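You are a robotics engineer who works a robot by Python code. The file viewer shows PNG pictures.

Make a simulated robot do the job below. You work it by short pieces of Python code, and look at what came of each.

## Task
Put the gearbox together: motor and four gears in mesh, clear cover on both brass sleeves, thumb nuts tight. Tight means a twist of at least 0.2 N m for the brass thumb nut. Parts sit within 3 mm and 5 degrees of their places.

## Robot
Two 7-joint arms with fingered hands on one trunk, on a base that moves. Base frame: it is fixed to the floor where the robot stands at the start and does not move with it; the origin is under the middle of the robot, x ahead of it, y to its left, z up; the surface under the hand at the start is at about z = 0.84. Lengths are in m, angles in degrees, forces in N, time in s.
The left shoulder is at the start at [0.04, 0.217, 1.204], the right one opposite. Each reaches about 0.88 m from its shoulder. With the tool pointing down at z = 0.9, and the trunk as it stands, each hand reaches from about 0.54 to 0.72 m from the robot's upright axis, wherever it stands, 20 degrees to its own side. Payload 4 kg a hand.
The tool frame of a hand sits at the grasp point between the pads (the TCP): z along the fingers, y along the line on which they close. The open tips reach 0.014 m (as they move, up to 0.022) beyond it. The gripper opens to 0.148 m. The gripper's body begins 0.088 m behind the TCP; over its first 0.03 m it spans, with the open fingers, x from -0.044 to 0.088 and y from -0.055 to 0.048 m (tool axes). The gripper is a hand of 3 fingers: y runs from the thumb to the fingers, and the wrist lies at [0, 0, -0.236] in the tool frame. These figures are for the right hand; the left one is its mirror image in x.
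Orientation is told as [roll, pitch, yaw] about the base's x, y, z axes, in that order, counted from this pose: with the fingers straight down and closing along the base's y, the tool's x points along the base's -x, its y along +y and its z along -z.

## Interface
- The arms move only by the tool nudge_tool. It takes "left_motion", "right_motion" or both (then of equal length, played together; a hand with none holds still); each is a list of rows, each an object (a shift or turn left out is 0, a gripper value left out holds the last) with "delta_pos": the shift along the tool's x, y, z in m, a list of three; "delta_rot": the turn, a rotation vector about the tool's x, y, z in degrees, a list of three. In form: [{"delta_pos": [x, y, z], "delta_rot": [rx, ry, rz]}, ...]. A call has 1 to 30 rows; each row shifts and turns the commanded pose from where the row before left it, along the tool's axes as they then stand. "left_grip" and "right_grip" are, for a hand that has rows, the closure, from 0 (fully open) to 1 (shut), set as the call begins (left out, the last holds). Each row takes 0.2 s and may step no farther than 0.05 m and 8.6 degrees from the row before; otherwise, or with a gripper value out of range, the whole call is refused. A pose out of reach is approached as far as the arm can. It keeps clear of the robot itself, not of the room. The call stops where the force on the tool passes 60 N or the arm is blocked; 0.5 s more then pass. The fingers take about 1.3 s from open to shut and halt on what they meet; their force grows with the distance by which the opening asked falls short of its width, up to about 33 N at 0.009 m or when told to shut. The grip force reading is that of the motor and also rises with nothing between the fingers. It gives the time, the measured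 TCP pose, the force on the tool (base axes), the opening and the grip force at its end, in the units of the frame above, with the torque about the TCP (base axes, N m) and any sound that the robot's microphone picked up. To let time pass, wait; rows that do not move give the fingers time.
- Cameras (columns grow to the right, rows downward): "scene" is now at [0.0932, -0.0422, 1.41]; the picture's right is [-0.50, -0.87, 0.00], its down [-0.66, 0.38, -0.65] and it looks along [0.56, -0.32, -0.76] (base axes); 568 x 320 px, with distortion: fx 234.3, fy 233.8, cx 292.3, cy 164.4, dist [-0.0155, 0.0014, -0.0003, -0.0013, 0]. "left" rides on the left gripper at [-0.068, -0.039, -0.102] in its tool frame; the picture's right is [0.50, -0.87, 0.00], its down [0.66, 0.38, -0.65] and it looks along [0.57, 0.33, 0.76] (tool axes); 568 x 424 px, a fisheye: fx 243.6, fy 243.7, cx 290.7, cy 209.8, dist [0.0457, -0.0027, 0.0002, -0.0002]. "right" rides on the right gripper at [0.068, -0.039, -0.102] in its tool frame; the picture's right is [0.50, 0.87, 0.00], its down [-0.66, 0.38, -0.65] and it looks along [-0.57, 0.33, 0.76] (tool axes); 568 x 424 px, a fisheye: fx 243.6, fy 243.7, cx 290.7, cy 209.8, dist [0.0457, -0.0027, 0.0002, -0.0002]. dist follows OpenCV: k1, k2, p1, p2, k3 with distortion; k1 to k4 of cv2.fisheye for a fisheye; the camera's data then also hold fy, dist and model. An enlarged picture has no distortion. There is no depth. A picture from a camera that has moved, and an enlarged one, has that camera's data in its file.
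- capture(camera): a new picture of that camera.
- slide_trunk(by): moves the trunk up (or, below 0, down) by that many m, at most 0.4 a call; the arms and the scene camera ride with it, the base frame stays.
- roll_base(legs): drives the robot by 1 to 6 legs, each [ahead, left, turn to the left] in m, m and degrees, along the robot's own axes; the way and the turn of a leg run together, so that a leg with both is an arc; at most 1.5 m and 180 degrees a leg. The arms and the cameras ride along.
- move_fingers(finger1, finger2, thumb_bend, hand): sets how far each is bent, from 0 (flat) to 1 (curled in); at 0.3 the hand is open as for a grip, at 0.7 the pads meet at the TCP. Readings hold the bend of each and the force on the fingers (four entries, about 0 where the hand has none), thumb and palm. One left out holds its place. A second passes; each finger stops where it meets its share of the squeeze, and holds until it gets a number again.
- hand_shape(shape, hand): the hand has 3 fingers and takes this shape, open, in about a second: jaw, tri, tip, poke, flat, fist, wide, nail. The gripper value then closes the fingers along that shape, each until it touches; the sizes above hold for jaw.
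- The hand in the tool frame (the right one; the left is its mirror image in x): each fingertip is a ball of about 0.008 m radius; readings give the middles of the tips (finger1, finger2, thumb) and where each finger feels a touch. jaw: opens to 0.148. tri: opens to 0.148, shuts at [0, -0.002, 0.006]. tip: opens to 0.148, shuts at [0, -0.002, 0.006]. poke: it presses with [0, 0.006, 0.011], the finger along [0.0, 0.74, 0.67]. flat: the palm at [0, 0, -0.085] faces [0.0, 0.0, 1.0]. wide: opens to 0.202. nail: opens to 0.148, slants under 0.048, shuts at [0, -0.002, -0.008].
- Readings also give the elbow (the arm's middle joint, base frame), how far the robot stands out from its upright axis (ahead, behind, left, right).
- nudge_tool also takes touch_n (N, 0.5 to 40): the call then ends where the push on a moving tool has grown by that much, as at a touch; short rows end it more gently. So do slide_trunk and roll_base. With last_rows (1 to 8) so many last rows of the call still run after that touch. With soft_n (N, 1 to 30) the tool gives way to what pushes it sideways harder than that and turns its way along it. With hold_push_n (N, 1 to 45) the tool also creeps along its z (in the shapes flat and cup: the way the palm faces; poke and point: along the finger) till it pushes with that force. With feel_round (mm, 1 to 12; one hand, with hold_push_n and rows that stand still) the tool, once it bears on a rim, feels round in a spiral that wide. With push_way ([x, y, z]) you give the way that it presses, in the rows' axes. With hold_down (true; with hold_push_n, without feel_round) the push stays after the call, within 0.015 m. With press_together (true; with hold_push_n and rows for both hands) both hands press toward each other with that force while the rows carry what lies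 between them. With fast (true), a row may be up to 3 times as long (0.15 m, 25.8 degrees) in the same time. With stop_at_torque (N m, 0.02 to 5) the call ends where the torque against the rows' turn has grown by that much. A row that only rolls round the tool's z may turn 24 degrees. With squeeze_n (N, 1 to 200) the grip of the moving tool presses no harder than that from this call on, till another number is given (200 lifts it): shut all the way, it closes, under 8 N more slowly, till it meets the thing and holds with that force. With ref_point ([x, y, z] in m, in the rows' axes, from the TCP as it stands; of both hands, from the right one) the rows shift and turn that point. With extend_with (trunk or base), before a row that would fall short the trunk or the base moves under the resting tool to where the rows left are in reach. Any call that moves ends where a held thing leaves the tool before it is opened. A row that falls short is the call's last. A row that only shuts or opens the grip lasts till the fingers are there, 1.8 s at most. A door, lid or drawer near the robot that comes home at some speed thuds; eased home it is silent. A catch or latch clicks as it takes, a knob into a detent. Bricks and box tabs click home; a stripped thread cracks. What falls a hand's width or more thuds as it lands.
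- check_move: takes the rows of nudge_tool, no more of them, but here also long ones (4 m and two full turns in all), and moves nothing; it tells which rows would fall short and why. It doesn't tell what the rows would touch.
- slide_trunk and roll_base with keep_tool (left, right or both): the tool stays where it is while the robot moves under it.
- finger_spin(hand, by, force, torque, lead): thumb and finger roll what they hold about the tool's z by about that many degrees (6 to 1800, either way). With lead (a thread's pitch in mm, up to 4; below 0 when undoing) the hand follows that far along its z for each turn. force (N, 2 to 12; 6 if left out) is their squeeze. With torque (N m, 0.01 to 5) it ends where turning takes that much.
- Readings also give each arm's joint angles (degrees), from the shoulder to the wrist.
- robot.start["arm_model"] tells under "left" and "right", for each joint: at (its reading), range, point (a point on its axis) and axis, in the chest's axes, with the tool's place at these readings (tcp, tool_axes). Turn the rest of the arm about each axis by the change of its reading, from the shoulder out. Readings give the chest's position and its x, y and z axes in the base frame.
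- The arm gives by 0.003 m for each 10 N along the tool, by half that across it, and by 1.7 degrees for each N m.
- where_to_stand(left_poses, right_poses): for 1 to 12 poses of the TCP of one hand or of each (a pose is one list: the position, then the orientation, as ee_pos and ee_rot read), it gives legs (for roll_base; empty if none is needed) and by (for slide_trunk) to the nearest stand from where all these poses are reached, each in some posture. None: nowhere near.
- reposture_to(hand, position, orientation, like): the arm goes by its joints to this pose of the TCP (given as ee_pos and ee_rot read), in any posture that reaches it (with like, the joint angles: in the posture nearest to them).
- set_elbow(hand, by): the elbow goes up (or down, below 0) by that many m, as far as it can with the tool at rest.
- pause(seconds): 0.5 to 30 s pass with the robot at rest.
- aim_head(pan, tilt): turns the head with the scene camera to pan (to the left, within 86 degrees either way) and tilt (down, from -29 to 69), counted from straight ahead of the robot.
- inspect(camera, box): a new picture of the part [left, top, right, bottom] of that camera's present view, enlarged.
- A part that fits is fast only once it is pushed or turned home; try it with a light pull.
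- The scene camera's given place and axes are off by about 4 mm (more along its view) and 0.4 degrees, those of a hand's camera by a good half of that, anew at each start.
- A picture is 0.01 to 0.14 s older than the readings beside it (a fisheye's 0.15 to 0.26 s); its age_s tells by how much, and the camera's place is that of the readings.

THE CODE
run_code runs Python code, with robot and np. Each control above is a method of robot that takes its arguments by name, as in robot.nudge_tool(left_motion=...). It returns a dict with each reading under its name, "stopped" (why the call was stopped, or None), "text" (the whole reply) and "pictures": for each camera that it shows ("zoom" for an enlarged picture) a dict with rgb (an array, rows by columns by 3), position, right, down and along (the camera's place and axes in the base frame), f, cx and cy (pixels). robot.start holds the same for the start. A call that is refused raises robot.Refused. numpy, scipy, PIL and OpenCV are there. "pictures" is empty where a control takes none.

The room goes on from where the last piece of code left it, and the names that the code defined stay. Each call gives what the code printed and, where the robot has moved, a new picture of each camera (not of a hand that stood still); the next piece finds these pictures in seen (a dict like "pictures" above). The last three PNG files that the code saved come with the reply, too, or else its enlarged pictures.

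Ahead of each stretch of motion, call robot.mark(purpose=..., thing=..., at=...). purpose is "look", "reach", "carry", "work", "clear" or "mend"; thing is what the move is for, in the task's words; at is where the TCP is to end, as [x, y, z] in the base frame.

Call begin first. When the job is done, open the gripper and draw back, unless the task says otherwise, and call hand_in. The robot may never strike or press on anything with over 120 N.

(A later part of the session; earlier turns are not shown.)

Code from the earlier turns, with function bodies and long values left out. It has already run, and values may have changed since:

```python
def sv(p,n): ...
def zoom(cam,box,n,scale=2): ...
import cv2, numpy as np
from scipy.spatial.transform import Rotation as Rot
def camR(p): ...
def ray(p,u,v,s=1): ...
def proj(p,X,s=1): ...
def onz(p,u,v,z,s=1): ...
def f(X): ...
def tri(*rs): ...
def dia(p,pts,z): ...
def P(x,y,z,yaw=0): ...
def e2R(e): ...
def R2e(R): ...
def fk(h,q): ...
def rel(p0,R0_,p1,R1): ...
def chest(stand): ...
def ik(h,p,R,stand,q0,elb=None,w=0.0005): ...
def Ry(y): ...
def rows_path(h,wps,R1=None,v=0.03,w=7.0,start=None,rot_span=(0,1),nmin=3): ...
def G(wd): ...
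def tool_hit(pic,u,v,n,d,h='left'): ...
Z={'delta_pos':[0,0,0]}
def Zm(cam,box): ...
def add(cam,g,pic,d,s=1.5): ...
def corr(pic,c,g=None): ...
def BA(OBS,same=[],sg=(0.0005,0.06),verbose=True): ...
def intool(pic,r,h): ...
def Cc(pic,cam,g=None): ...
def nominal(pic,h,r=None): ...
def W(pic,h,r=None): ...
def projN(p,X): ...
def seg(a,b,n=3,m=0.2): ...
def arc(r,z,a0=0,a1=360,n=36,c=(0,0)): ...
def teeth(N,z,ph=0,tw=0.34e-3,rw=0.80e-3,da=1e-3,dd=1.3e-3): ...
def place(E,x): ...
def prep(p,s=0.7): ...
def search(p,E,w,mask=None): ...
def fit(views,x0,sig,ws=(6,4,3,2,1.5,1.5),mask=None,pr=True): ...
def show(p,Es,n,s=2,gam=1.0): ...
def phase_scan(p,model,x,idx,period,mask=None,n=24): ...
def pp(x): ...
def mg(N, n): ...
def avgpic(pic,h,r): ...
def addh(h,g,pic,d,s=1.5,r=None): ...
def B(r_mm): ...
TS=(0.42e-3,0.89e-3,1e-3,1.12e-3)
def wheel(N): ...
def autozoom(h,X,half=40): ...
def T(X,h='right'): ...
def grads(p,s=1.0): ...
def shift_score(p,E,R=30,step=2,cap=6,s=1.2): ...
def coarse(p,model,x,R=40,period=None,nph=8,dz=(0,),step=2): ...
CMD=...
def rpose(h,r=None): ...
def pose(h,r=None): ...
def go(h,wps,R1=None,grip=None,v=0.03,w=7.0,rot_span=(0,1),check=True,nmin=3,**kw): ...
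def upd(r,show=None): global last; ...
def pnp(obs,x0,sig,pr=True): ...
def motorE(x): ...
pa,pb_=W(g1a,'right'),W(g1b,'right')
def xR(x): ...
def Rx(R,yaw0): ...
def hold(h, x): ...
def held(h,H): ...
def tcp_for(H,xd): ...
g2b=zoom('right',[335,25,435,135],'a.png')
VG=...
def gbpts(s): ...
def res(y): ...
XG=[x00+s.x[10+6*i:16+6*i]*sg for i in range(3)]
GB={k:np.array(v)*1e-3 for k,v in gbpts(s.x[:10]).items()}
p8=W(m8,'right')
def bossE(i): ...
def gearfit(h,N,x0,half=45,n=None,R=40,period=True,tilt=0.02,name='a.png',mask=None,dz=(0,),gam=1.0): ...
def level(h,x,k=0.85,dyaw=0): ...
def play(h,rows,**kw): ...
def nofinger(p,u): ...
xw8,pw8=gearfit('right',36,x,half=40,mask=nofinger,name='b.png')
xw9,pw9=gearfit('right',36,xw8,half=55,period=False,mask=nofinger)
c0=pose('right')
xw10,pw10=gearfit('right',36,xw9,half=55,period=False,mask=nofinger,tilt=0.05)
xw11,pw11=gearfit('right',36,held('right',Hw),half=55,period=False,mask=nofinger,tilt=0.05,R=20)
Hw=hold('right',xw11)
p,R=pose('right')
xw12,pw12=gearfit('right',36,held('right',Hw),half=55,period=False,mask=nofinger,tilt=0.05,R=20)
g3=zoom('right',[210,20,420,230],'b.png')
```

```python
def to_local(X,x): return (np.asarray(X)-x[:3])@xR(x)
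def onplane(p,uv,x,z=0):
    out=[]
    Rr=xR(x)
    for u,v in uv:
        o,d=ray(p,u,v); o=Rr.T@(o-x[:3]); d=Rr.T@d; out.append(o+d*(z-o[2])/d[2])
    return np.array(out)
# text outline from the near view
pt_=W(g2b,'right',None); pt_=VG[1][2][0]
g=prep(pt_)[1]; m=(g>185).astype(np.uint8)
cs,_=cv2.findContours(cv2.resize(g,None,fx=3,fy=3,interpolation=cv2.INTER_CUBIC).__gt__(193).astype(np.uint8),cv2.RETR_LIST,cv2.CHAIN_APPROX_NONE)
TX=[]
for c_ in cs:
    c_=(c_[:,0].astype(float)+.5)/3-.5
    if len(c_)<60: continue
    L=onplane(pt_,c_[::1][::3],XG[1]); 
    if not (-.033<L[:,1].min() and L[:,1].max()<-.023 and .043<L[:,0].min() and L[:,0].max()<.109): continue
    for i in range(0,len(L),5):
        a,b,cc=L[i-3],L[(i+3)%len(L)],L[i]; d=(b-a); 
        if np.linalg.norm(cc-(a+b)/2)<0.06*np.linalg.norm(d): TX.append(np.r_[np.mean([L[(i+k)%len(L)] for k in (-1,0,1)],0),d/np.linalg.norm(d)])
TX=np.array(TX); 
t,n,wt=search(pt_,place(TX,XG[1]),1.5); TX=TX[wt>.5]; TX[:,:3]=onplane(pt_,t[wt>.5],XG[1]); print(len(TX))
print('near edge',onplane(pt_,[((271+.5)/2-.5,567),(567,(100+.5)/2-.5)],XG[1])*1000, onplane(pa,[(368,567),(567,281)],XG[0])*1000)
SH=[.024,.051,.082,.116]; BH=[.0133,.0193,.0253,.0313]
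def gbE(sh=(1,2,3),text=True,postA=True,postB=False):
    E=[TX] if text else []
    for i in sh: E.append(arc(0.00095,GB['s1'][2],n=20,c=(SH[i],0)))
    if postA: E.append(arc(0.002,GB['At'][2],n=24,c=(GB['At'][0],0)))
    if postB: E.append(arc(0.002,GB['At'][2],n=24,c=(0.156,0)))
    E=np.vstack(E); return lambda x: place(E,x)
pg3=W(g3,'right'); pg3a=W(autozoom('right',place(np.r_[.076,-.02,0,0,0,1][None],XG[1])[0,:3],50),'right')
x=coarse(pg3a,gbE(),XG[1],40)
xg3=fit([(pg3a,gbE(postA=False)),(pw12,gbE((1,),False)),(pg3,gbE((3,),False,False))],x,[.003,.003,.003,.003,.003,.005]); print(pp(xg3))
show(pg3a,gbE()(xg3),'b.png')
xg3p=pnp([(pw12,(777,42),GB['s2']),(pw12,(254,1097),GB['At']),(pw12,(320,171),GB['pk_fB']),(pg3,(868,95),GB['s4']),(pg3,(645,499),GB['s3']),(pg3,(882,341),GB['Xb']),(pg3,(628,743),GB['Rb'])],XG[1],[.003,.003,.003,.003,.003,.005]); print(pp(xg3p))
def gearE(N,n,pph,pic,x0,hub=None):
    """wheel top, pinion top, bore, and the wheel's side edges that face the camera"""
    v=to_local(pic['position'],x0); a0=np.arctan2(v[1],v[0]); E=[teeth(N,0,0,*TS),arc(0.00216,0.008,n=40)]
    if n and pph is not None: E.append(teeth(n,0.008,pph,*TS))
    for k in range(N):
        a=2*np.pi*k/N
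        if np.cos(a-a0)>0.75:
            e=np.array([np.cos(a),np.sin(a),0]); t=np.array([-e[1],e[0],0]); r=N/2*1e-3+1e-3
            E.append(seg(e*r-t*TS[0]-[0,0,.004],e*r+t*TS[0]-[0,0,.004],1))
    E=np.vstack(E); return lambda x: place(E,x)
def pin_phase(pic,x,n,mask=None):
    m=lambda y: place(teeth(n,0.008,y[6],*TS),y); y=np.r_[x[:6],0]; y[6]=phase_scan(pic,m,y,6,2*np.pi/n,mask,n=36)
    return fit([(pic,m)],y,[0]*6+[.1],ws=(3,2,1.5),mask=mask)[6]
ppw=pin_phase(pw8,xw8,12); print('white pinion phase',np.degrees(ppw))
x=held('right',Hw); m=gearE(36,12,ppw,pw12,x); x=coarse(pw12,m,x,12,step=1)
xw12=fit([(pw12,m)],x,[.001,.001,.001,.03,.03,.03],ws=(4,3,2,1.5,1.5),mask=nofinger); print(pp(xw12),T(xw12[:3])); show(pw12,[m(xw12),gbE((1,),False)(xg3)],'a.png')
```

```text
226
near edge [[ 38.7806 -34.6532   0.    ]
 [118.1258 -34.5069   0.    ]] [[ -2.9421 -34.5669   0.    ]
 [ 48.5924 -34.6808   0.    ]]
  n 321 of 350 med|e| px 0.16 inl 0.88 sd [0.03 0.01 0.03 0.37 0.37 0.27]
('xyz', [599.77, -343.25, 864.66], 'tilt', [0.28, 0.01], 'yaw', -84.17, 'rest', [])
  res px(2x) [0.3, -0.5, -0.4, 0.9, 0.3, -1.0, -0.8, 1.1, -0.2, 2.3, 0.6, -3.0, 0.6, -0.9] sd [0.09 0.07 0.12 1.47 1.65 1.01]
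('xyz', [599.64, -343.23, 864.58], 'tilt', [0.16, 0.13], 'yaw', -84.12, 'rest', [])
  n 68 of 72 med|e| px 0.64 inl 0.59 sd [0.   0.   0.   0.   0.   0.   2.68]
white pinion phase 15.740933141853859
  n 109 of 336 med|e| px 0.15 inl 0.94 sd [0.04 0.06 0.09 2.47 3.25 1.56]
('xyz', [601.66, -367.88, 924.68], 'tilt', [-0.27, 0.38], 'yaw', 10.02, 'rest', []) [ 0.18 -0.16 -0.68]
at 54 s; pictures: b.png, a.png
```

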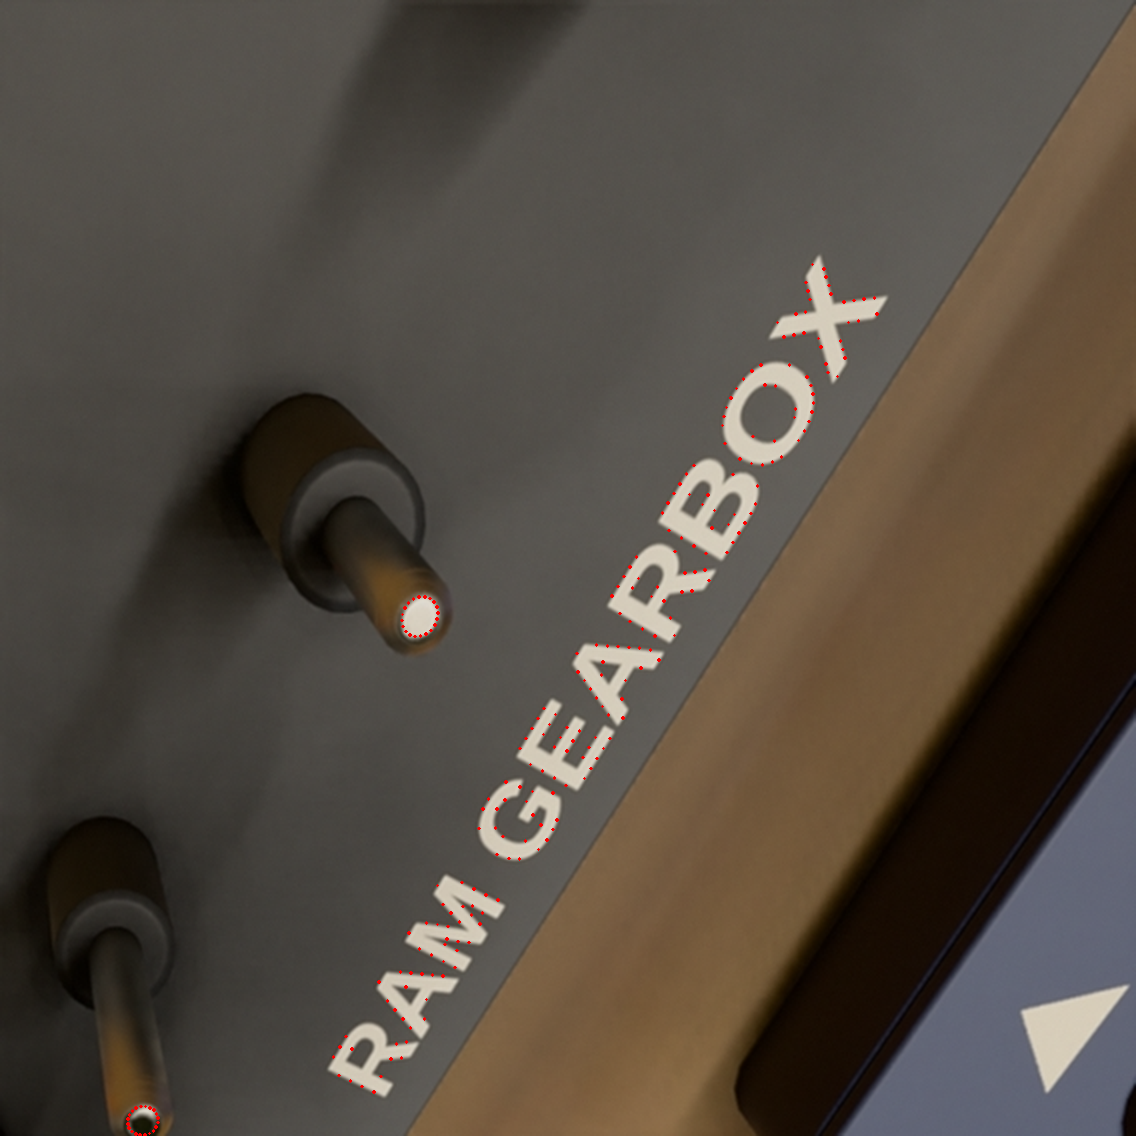

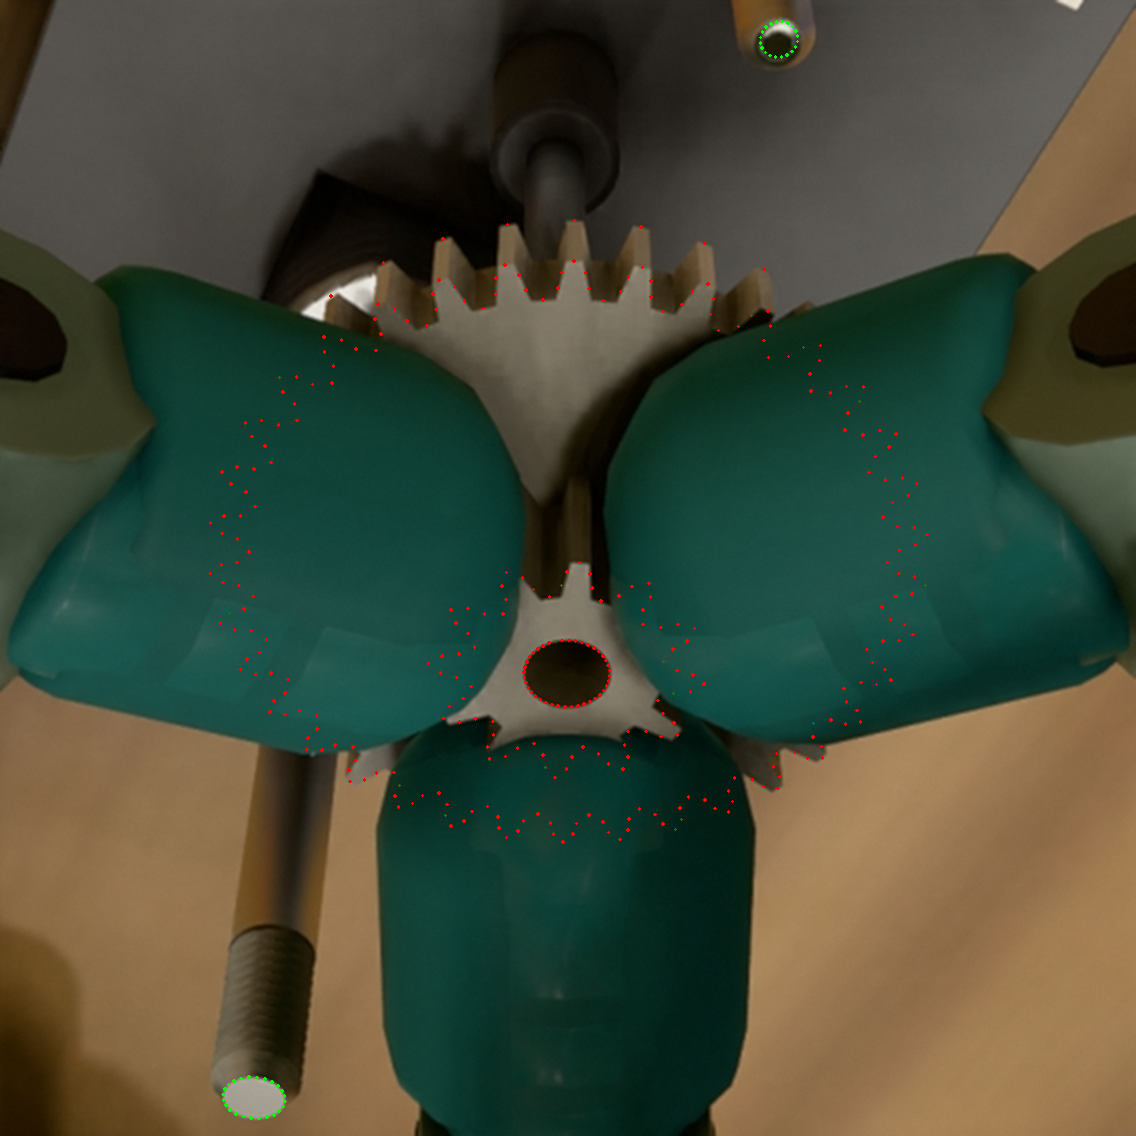

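```python
xg8=pnp([(p8,(757,694),GB['s1']),(p8,(426,333),GB['pk_fB']),(p8,(296,551),GB['pk_fA']),(p8,(1128,245),GB['s2'])],XG[1],[.003,.003,.003,.003,.003,.003]); print(pp(xg8))
cm=onplane(p8,[((510+.5)/2-.5,(683+.5)/2-.5)],xg8,0.0204)[0]; print('motor pinion centre in box',cm*1000)
alpha=(14.7-np.degrees(xg8[5]))%30; print(alpha)
def mesh_az(xg,N,n,alpha,cy=0):
    """azimuth of a wheel tooth, given the driving pinion's tooth angle alpha from the row and its sideways offset cy"""
    lat=n/2*np.radians(alpha)+cy*1000; return (np.degrees(xg[5])+180-np.degrees(lat/(N/2))+180/N)%(360/N)
xg=(xg3+xg3p)/2
az_=mesh_az(xg,36,12,alpha,cm[1]); print('want tooth at',az_)
def near(a,b,per): return b+(a-b+per/2)%per-per/2
def seat(xg,i,h,yaw): return np.r_[place(np.r_[SH[i],0,h,0,0,1][None],xg)[0,:3],xg[3]*.7,xg[4]*.7,np.radians(yaw)]
Hw=hold('right',xw12); yw_=near(az_,np.degrees(xw12[5]),10)
pt,Rt=tcp_for(Hw,seat(xg,0,0.0472+0.004+0.003,yw_)); pt2,_=tcp_for(Hw,seat(xg,0,0.0472+0.004-0.007,yw_)); print(pt,pt2,R2e(Rt))
robot.mark(purpose='carry',thing='white gear',at=f(pt2))
r=go('right',[pt,pt2],Rt,v=0.002,rot_span=(0,0.35),touch_n=1.5)
```

```text
res px(2x) [-1.0, -1.0, 0.3, -1.1, 0.3, 2.2, 0.5, 0.3] sd [0.1  0.13 0.23 1.63 2.21 2.21]
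('xyz', [598.5, -344.79, 864.04], 'tilt', [-0.28, -0.1], 'yaw', -83.59, 'rest', [])
motor pinion centre in box [ 0.2931  0.5127 20.4   ]
8.287996414680734
want tooth at 6.4618241987544565
[ 0.6021 -0.3671  0.9181] [ 0.6021 -0.3671  0.9081] [-0.3265 -0.4173 87.1453]
right t 57.2 stop: None | pos [0.601, -0.367, 0.908] rot [-0.4, -0.1, 87.2] F [0.2, 1.0, -0.4] M [0.05, -0.03, 0.02] w 0.0091 gf 5.4
   tips [[0.0112, 0.0055, -0.009], [-0.0098, 0.006, -0.0085], [0.0001, -0.0126, -0.0085]] ff [3.1, 4.3, 0.1, 0.0, 3.0, 0.0] q [78.3, 42.3, -78.4, 64.3, -134.0, 108.0, -10.6]
    ['right_touch: [[0.0053, 0.0031, -0.0077], [-0.0064, 0.0034, -0.008], [0.0006, -0.0046, -0.0091]]', "right joints allow a turn about the tool's z of: [190.0, -170.0]"]
   cmd [ 0.6021 -0.3671  0.9081] [-0.33 -0.42 87.15] read-cmd mm [-1.1  0.1 -0.1]
at 57 s; pictures: scene, right
```

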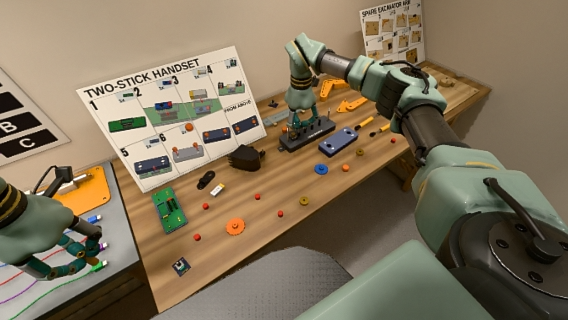

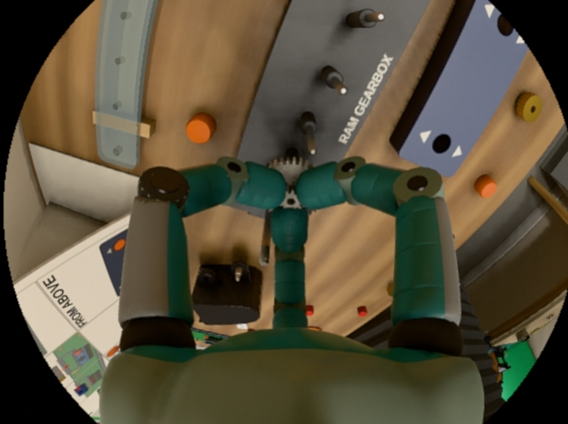

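```python
def GP(X,xg): return place(np.r_[np.array(X,float),0,0,1][None],xg)[0,:3]
def boxfit(h,xg,pic,sh=(1,),postA=True,name='b.png',R=30,tc=(.076,-.02,0),half=55,sh2=(1,2,3),postB=False):
    pg=W(autozoom(h,GP(tc,xg),half),h)
    x=coarse(pg,gbE(sh2,postA=False),xg,R)
    V=[(pg,gbE(sh2,postA=False))]
    if pic is not None: V.append((pic,gbE(sh,False,postA,postB)))
    x=fit(V,x,[.003,.003,.003,.003,.003,.005],mask=nofinger); print('box',pp(x)[:6])
    if name: show(pg,gbE(sh2)(x),name,1)
    return x
def heldfit(h,H,N,n,pph,half=55,R=14,name='a.png',extra=None,gam=1):
    x=held(h,H); pic=W(autozoom(h,x[:3],half),h); m=gearE(N,n,pph,pic,x); x=coarse(pic,m,x,R,step=1)
    x=fit([(pic,m)],x,[.001,.001,.001,.03,.03,.03],ws=(4,3,2,1.5,1.5),mask=nofinger); print('gear',pp(x)[:6],'in tool',T(x[:3],h)); show(pic,[m(x)],name,gam=gam); return x,pic
xw13,pw13=heldfit('right',Hw,36,12,ppw)
xg4=boxfit('right',xg,pw13)
print('gear in box',to_local(xw13[:3],xg4)*1000,'want tooth',mesh_az(xg4,36,12,alpha,cm[1]))
```

```text
n 76 of 337 med|e| px 0.33 inl 0.83 sd [0.06 0.11 0.14 4.05 3.62 2.38]
gear ('xyz', [602.74, -368.41, 910.17], 'tilt', [-1.08, -0.67], 'yaw', 5.74) in tool [ 1.26 -0.76 -2.12]
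  n 264 of 330 med|e| px 0.15 inl 0.93 sd [0.05 0.01 0.09 0.63 0.55 0.48]
box ('xyz', [599.21, -343.15, 864.06], 'tilt', [0.23, -0.13], 'yaw', -83.86)
gear in box [25.3161  0.9388 46.1969] want tooth 6.742987044486853
at 57 s; pictures: a.png, b.png
```

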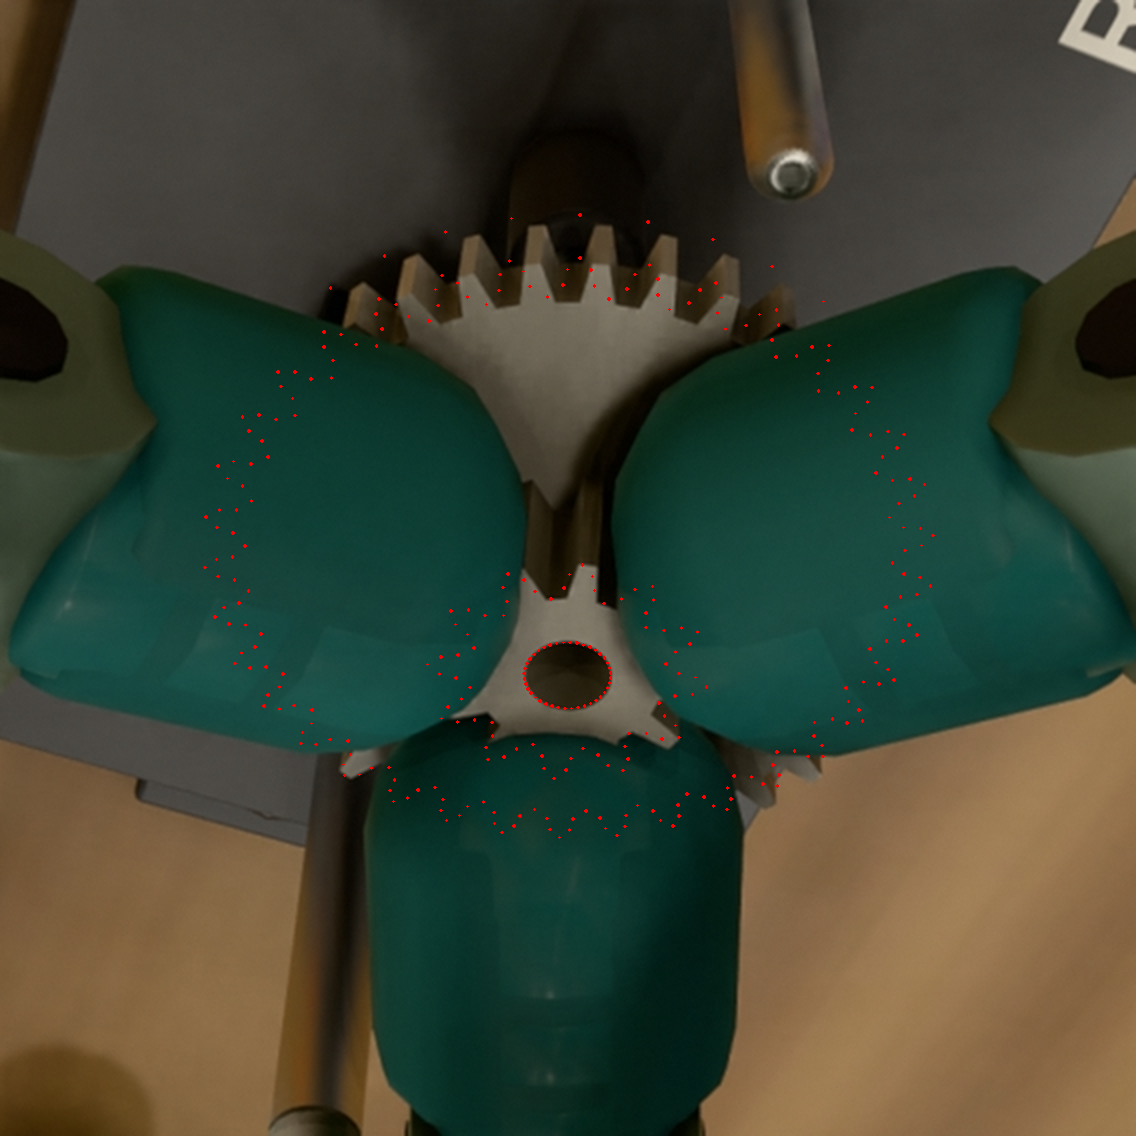

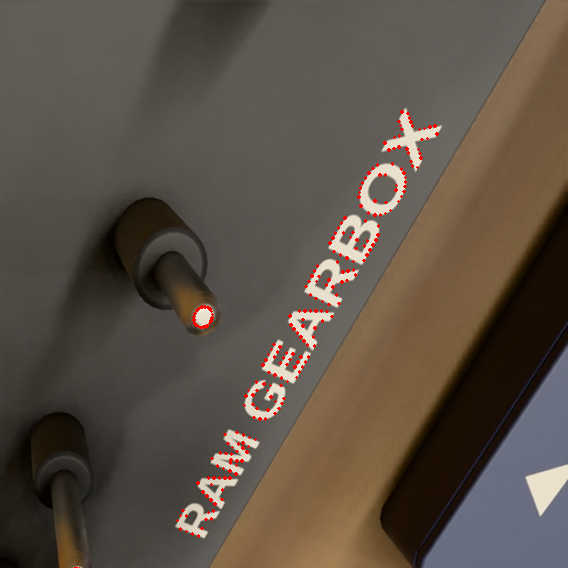

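```python
def heldfit(h,H,N,n,pph,half=55,R=10,name='a.png',gam=1,span=12,pic=None):
    x=held(h,H); pic=pic or W(autozoom(h,x[:3],half),h); best=(-1,)
    m=gearE(N,n,pph,pic,x)
    for a in np.radians(np.arange(-span,span+.1,0.75)):
        xx=x.copy(); xx[5]+=a; E=m(xx); E=E[nofinger(pic,projN(pic,E[:,:3]))>0]; sc,D=shift_score(pic,E,R,1,s=1.0); sc*=len(E)
        if sc>best[0]: best=(sc,xx,D)
    _,x,D=best; u=projN(pic,x[None,:3])[0]+D; o,d=ray(pic,*u); x[:3]=o+d*np.linalg.norm(x[:3]-o)
    x=fit([(pic,m)],x,[.001,.001,.001,.03,.03,.03],ws=(3,3,2,1.5,1.5),mask=nofinger); print('gear',pp(x)[:6],'in tool',T(x[:3],h)); show(pic,[m(x)],name,gam=gam); return x,pic
xw13,pw13=heldfit('right',Hw,36,12,ppw,pic=pw13)
print('gear in box',to_local(xw13[:3],xg4)*1000,'want tooth',mesh_az(xg4,36,12,alpha,cm[1]))
sm=zoom('scene',[275,105,315,140],'c.png')
```

```text
n 108 of 337 med|e| px 0.13 inl 0.98 sd [0.03 0.05 0.08 2.08 2.19 1.11]
gear ('xyz', [601.78, -367.16, 908.68], 'tilt', [0.11, 2.22], 'yaw', 3.6) in tool [ 0.07  0.27 -0.63]
gear in box [23.9755  0.1116 44.7012] want tooth 6.742987044486853
at 57 s; pictures: a.png, c.png
```

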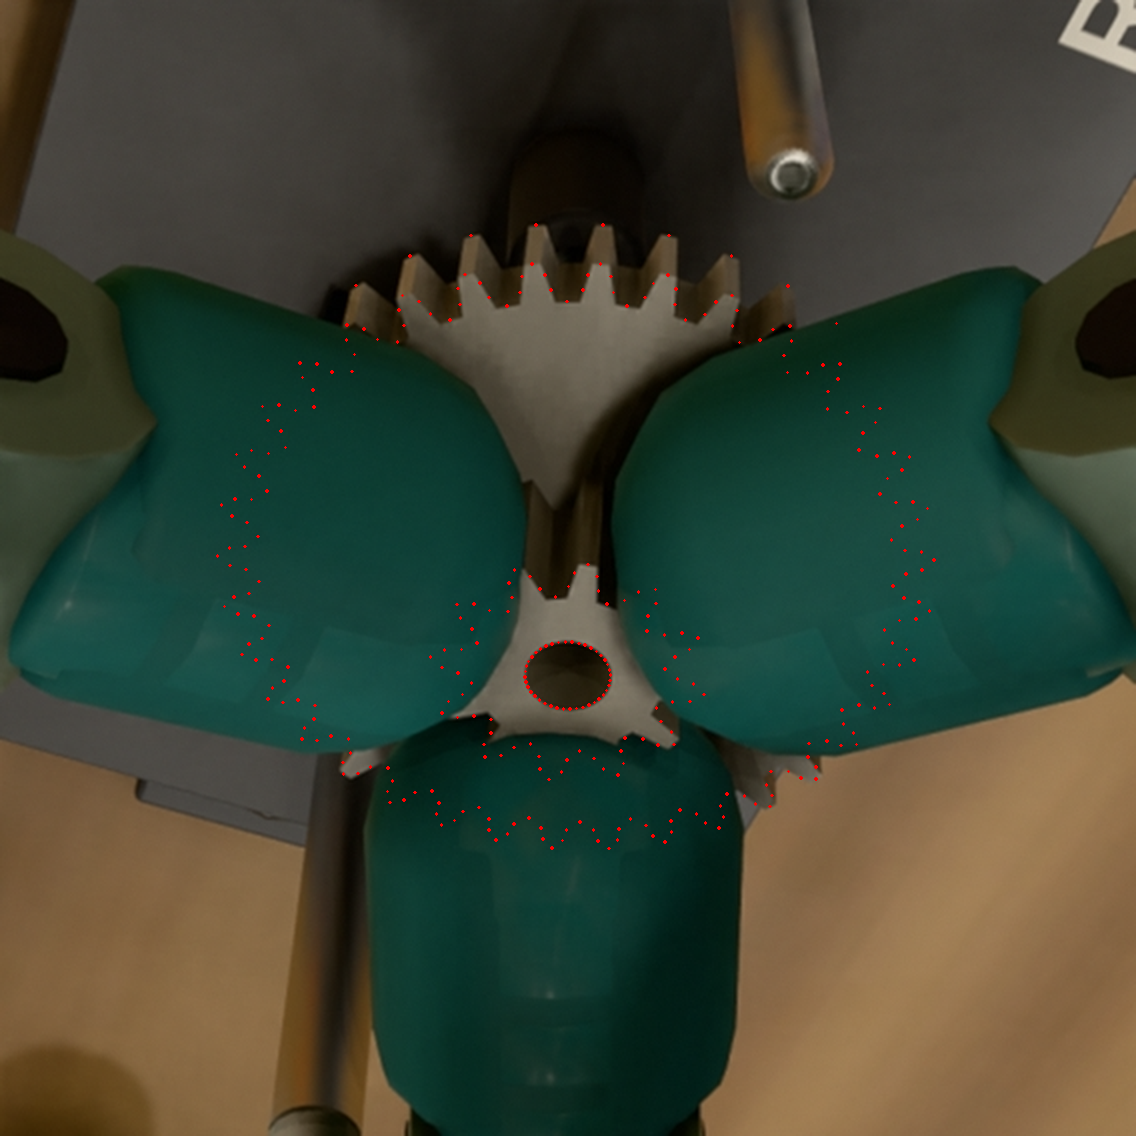

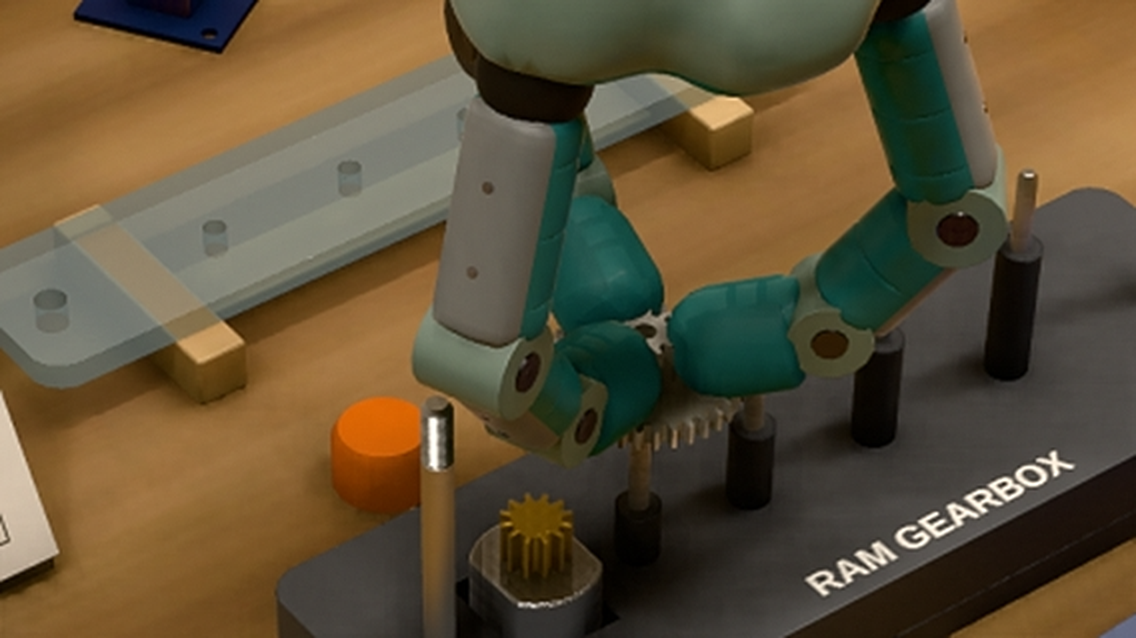

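```python
def slide_to(h,xh,xg,i,z,az_,N,**kw):
    """bring the held gear's pinion top onto shaft i, its wheel top at height z, teeth at az_"""
    top=GP([0,0,0.008],xh); goal=GP([SH[i],0,z+0.008],xg); p,R=pose(h)
    dy=near(az_,np.degrees(xh[5]),360/N)-np.degrees(xh[5]); Rz=Rot.from_euler('z',dy,degrees=True).as_matrix()
    pt=goal+Rz@(p-top); print('shift',np.round((pt-p)*1000,2),'turn',round(dy,2))
    mid=np.r_[pt[:2],p[2]+0.4*(pt[2]-p[2])]
    return go(h,[mid,pt],Rz@R,rot_span=(0,0.5),**kw)
robot.mark(purpose='carry',thing='white gear',at=[0.6017,-0.367,0.889])
Hw=hold('right',xw13)
r=slide_to('right',xw13,xg4,0,0.026,6.74,36,v=0.004,touch_n=2)
xw14,pw14=heldfit('right',Hw,36,12,ppw)
xg5=boxfit('right',xg4,pw14)
print('gear in box',to_local(xw14[:3],xg5)*1000,'want tooth',mesh_az(xg5,36,12,alpha,cm[1]))
```

```text
shift [ -0.4    0.02 -18.7 ] turn 3.14
right t 59.0 stop: None | pos [0.6021, -0.3681, 0.8899] rot [-0.2, -0.1, 89.9] F [-1.1, 0.9, 0.7] M [-0.02, -0.01, 0.03] w 0.0089 gf 4.8
   tips [[0.0112, 0.0055, -0.009], [-0.0098, 0.006, -0.0085], [0.0001, -0.0126, -0.0085]] ff [3.4, 4.0, 0.1, 0.0, 2.7, 0.0] q [76.5, 41.7, -78.4, 63.1, -133.5, 105.6, -12.7]
    ['right_touch: [[0.0059, 0.0031, -0.0078], [-0.0052, 0.0025, -0.0091], [-0.0003, -0.0055, -0.009]]', "right joints allow a turn about the tool's z of: [200.0, -160.0]"]
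   cmd [ 0.6017 -0.3671  0.8894] [-0.33 -0.42 90.28] read-cmd mm [ 0.4 -1.   0.5]
  n 108 of 337 med|e| px 0.19 inl 0.84 sd [0.04 0.06 0.09 2.15 2.27 1.11]
gear ('xyz', [601.36, -367.12, 889.75], 'tilt', [1.0, -0.33], 'yaw', 8.69) in tool [ 0.04  0.3  -0.4 ]
  n 259 of 330 med|e| px 0.15 inl 0.89 sd [0.05 0.01 0.08 0.55 0.36 0.45]
box ('xyz', [598.66, -343.44, 863.52], 'tilt', [0.34, -0.2], 'yaw', -83.42)
gear in box [23.6932  0.0713 26.3605] want tooth 7.187831026824753
at 59 s; pictures: scene, right, a.png, b.png
```

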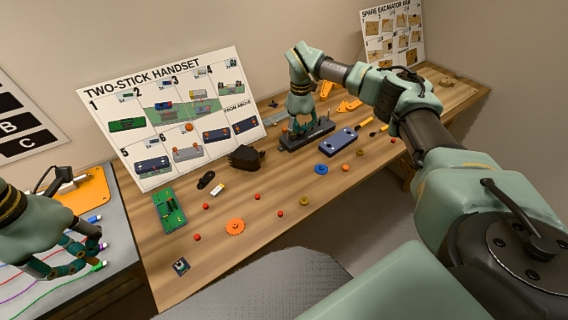

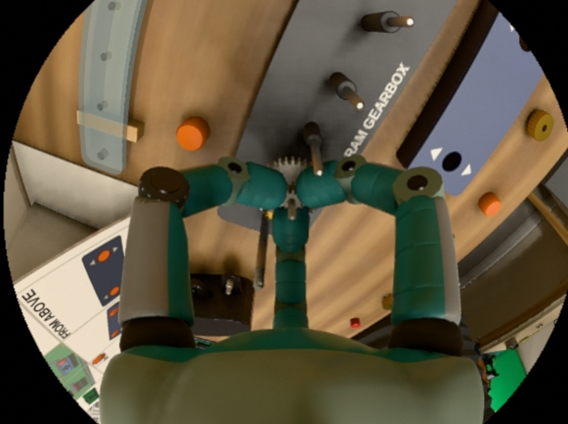

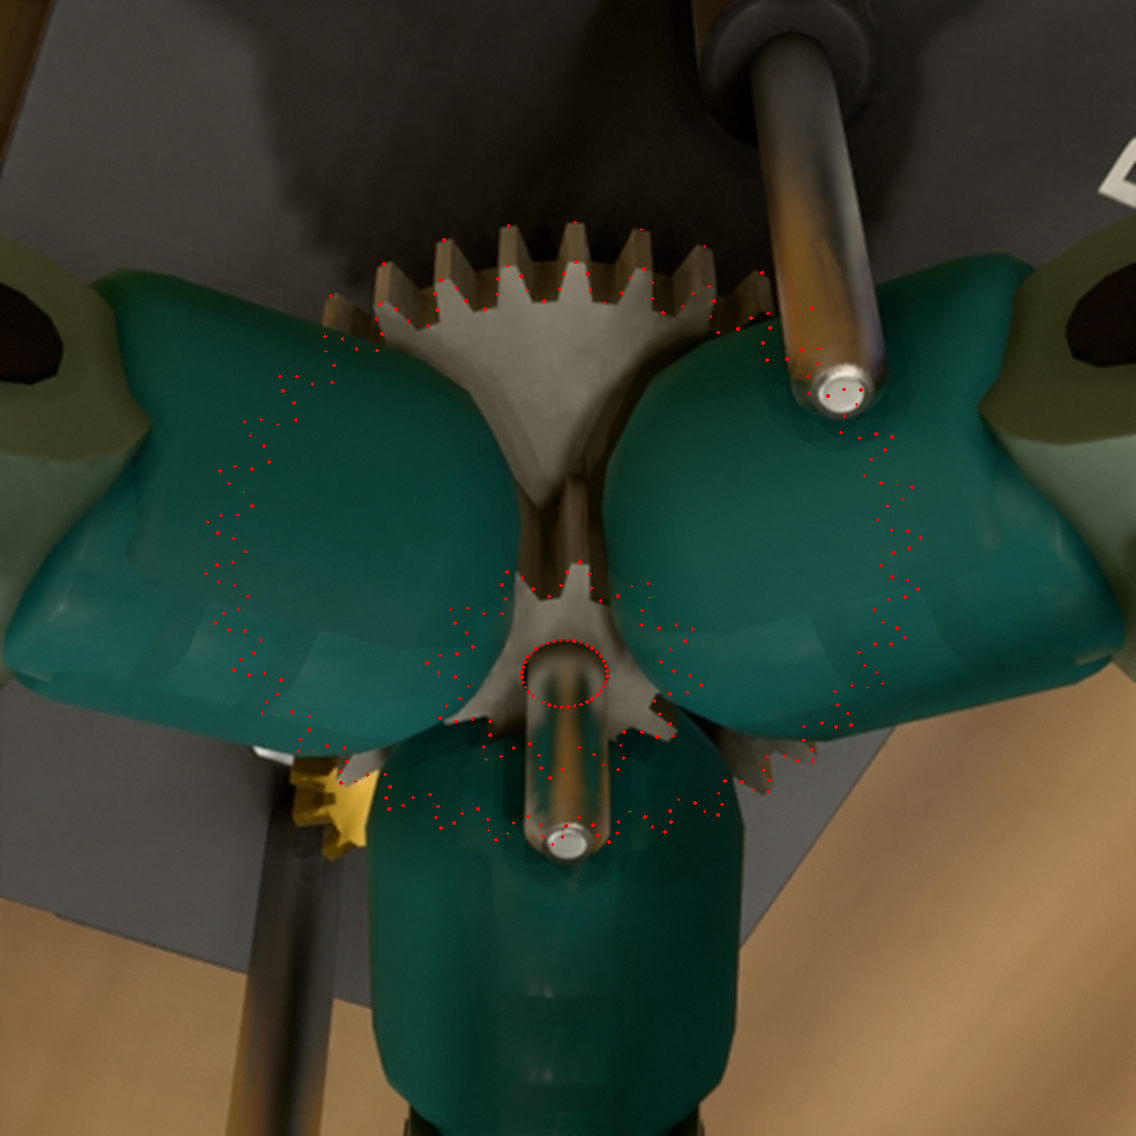

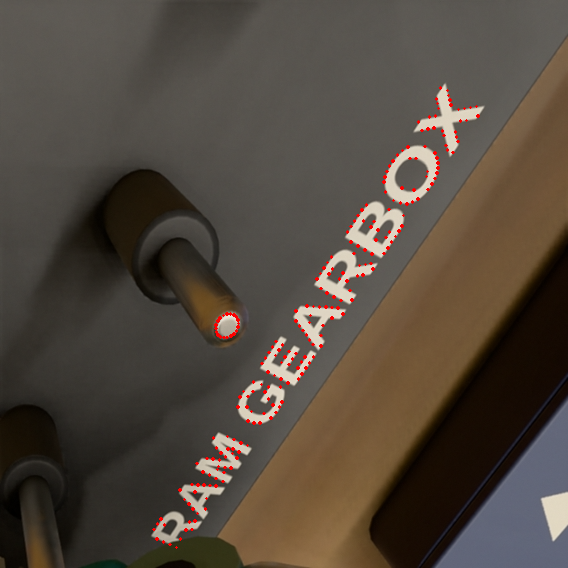

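```python
Hw=hold('right',xw14)
robot.mark(purpose='work',thing='white gear',at=[0.6015,-0.367,0.881])
r=slide_to('right',xw14,xg5,0,0.0175,7.6,36,v=0.0015,touch_n=1.5)
xw15,pw15=heldfit('right',Hw,36,12,ppw)
xg6=boxfit('right',xg5,pw15)
print('gear in box',to_local(xw15[:3],xg6)*1000,'want tooth',mesh_az(xg6,36,12,alpha,cm[1]))
```

```text
shift [ 0.02 -0.17 -8.86] turn -1.09
right t 60.9 stop: None | pos [0.601, -0.3686, 0.8813] rot [-0.2, -0.1, 89.4] F [0.8, 0.3, 0.2] M [0.01, 0.0, -0.01] w 0.0089 gf 4.9
   tips [[0.0112, 0.0055, -0.009], [-0.0101, 0.0042, -0.0084], [0.0001, -0.0126, -0.0085]] ff [2.8, 3.5, 0.0, 0.1, 3.6, 0.1] q [75.5, 41.6, -78.2, 62.9, -133.5, 104.6, -11.8]
    ['right_touch: [[0.0061, 0.0029, -0.0084], [-0.0059, 0.0022, -0.0088], [-0.0001, -0.0068, -0.0092]]', "right joints allow a turn about the tool's z of: [200.0, -160.0]"]
   cmd [ 0.6017 -0.3672  0.8805] [-0.33 -0.42 89.19] read-cmd mm [-0.7 -1.4  0.8]
  n 102 of 336 med|e| px 0.21 inl 0.84 sd [0.04 0.06 0.1  2.72 3.09 1.54]
gear ('xyz', [601.67, -367.36, 880.92], 'tilt', [1.0, -0.69], 'yaw', 7.44) in tool [ 0.1   0.01 -0.43]
  n 248 of 330 med|e| px 0.16 inl 0.87 sd [0.05 0.01 0.07 0.47 0.34 0.48]
box ('xyz', [599.31, -343.56, 863.06], 'tilt', [0.33, -0.2], 'yaw', -84.03)
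gear in box [23.8198 -0.0545 17.9942] want tooth 6.578783896303634
at 61 s; pictures: scene, right, a.png, b.png
```

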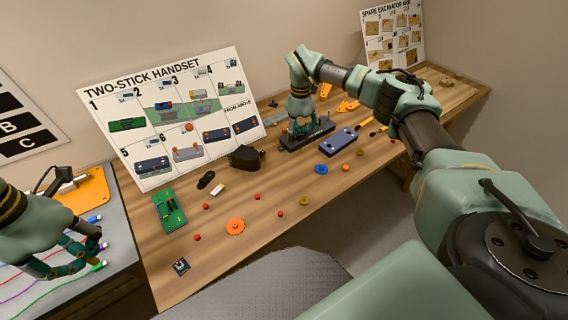

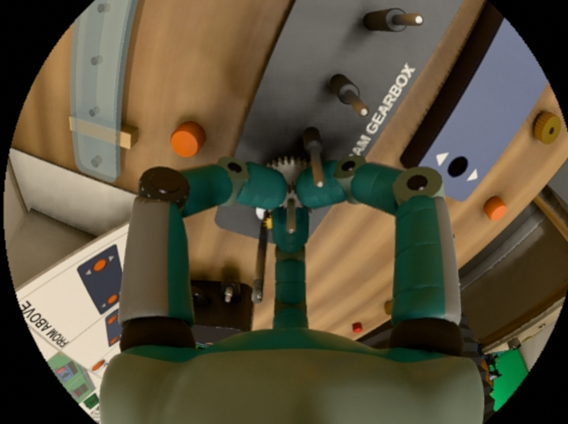

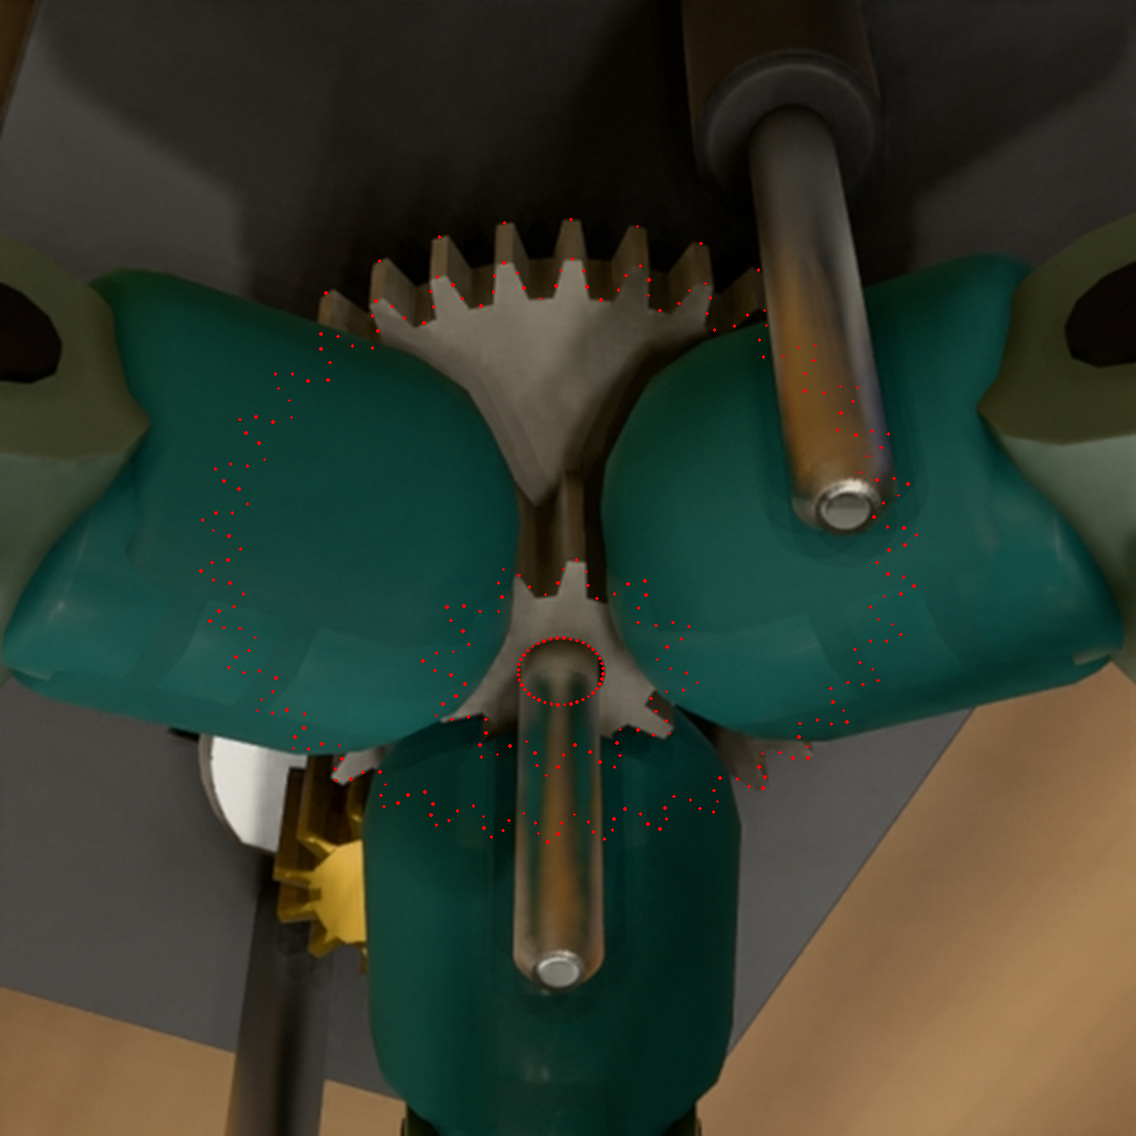

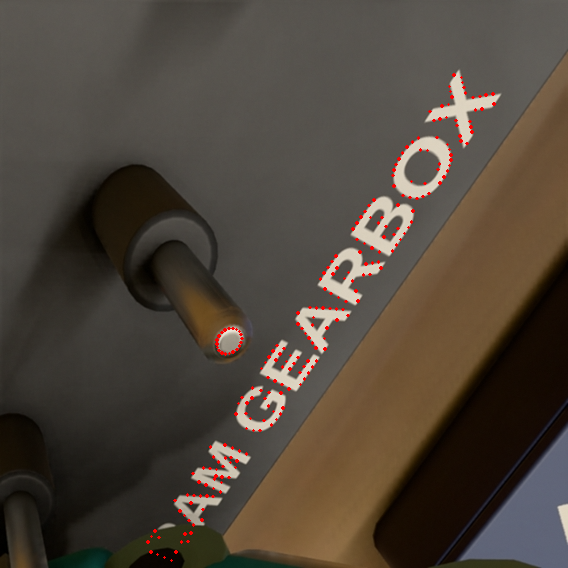

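```python
p,R=pose('right')
robot.mark(purpose='clear',thing='white gear',at=f(p+[0,0,0.055]))
rows=[Z]+rows_path('right',[p+[0,0,0.055]],v=0.014)
r=play('right',rows,right_grip=G(0.018))
# pinion tooth shape, from the sharp picture on the table
m=lambda y: place(teeth(12,0.008,y[6],*y[7:11]),y)
y=fit([(pw8,m)],np.r_[xw8,ppw,TS],[0]*6+[.05,2e-4,2e-4,1e-4,2e-4],ws=(3,2,1.5)); print(np.degrees(y[6]),y[7:]*1000); ppw=y[6]; TP=tuple(y[7:11])
def gearE(N,n,pph,pic,x0):
    v=to_local(pic['position'],x0); a0=np.arctan2(v[1],v[0]); E=[teeth(N,0,0,*TS),arc(0.00216,0.008,n=40)]
    if n and pph is not None: E.append(teeth(n,0.008,pph,*TP))
    for k in range(N):
        a=2*np.pi*k/N
        if np.cos(a-a0)>0.75:
            e=np.array([np.cos(a),np.sin(a),0]); t=np.array([-e[1],e[0],0]); r=N/2*1e-3+1e-3
            E.append(seg(e*r-t*TS[0]-[0,0,.004],e*r+t*TS[0]-[0,0,.004],1))
    E=np.vstack(E); return lambda x: place(E,x)
x=xw15.copy(); x[3:5]=0
xw16,pw16=heldfit('right',hold('right',x),36,12,ppw,half=45,R=25,span=4)
xg7=boxfit('right',xg6,None,half=60)
print('gear in box',to_local(xw16[:3],xg7)*1000,'pinion tooth from row',np.degrees(xw16[5]+ppw-xg7[5])%30)
```

```text
right t 63.3 stop: None | pos [0.6013, -0.3675, 0.9367] rot [-0.2, -0.1, 89.4] F [-0.2, 0.6, 0.5] M [-0.03, 0.01, -0.02] w 0.0179 gf 0.1
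   tips [[0.0151, 0.009, -0.009], [-0.015, 0.0078, -0.0077], [0.0005, -0.0168, -0.0083]] ff [0.0, 0.1, 0.0, 0.1, 0.1, 0.0] q [80.6, 42.6, -77.7, 65.1, -135.5, 112.3, -14.6]
    ["right joints allow a turn about the tool's z of: [200.0, -160.0]"]
   cmd [ 0.6017 -0.3672  0.9355] [-0.33 -0.42 89.19] read-cmd mm [-0.4 -0.3  1.2]
  n 68 of 72 med|e| px 0.15 inl 0.97 sd [0.   0.   0.   0.   0.   0.   1.74 0.03 0.03 0.03 0.02]
15.782238064059497 [0.4508 0.7638 0.9325 1.2112]
  n 300 of 336 med|e| px 0.15 inl 0.92 sd [0.02 0.03 0.07 1.16 1.16 0.5 ]
gear ('xyz', [601.21, -367.1, 882.33], 'tilt', [0.27, -0.21], 'yaw', 4.58) in tool [ 0.24  0.78 53.16]
  n 278 of 286 med|e| px 0.1 inl 0.97 sd [0.04 0.01 0.07 0.51 0.39 0.42]
box ('xyz', [598.97, -343.37, 867.05], 'tilt', [0.23, -0.27], 'yaw', -84.03)
gear in box [23.7784 -0.1614 15.3685] pinion tooth from row 14.392674526003049
at 63 s; pictures: scene, right, a.png, b.png
```

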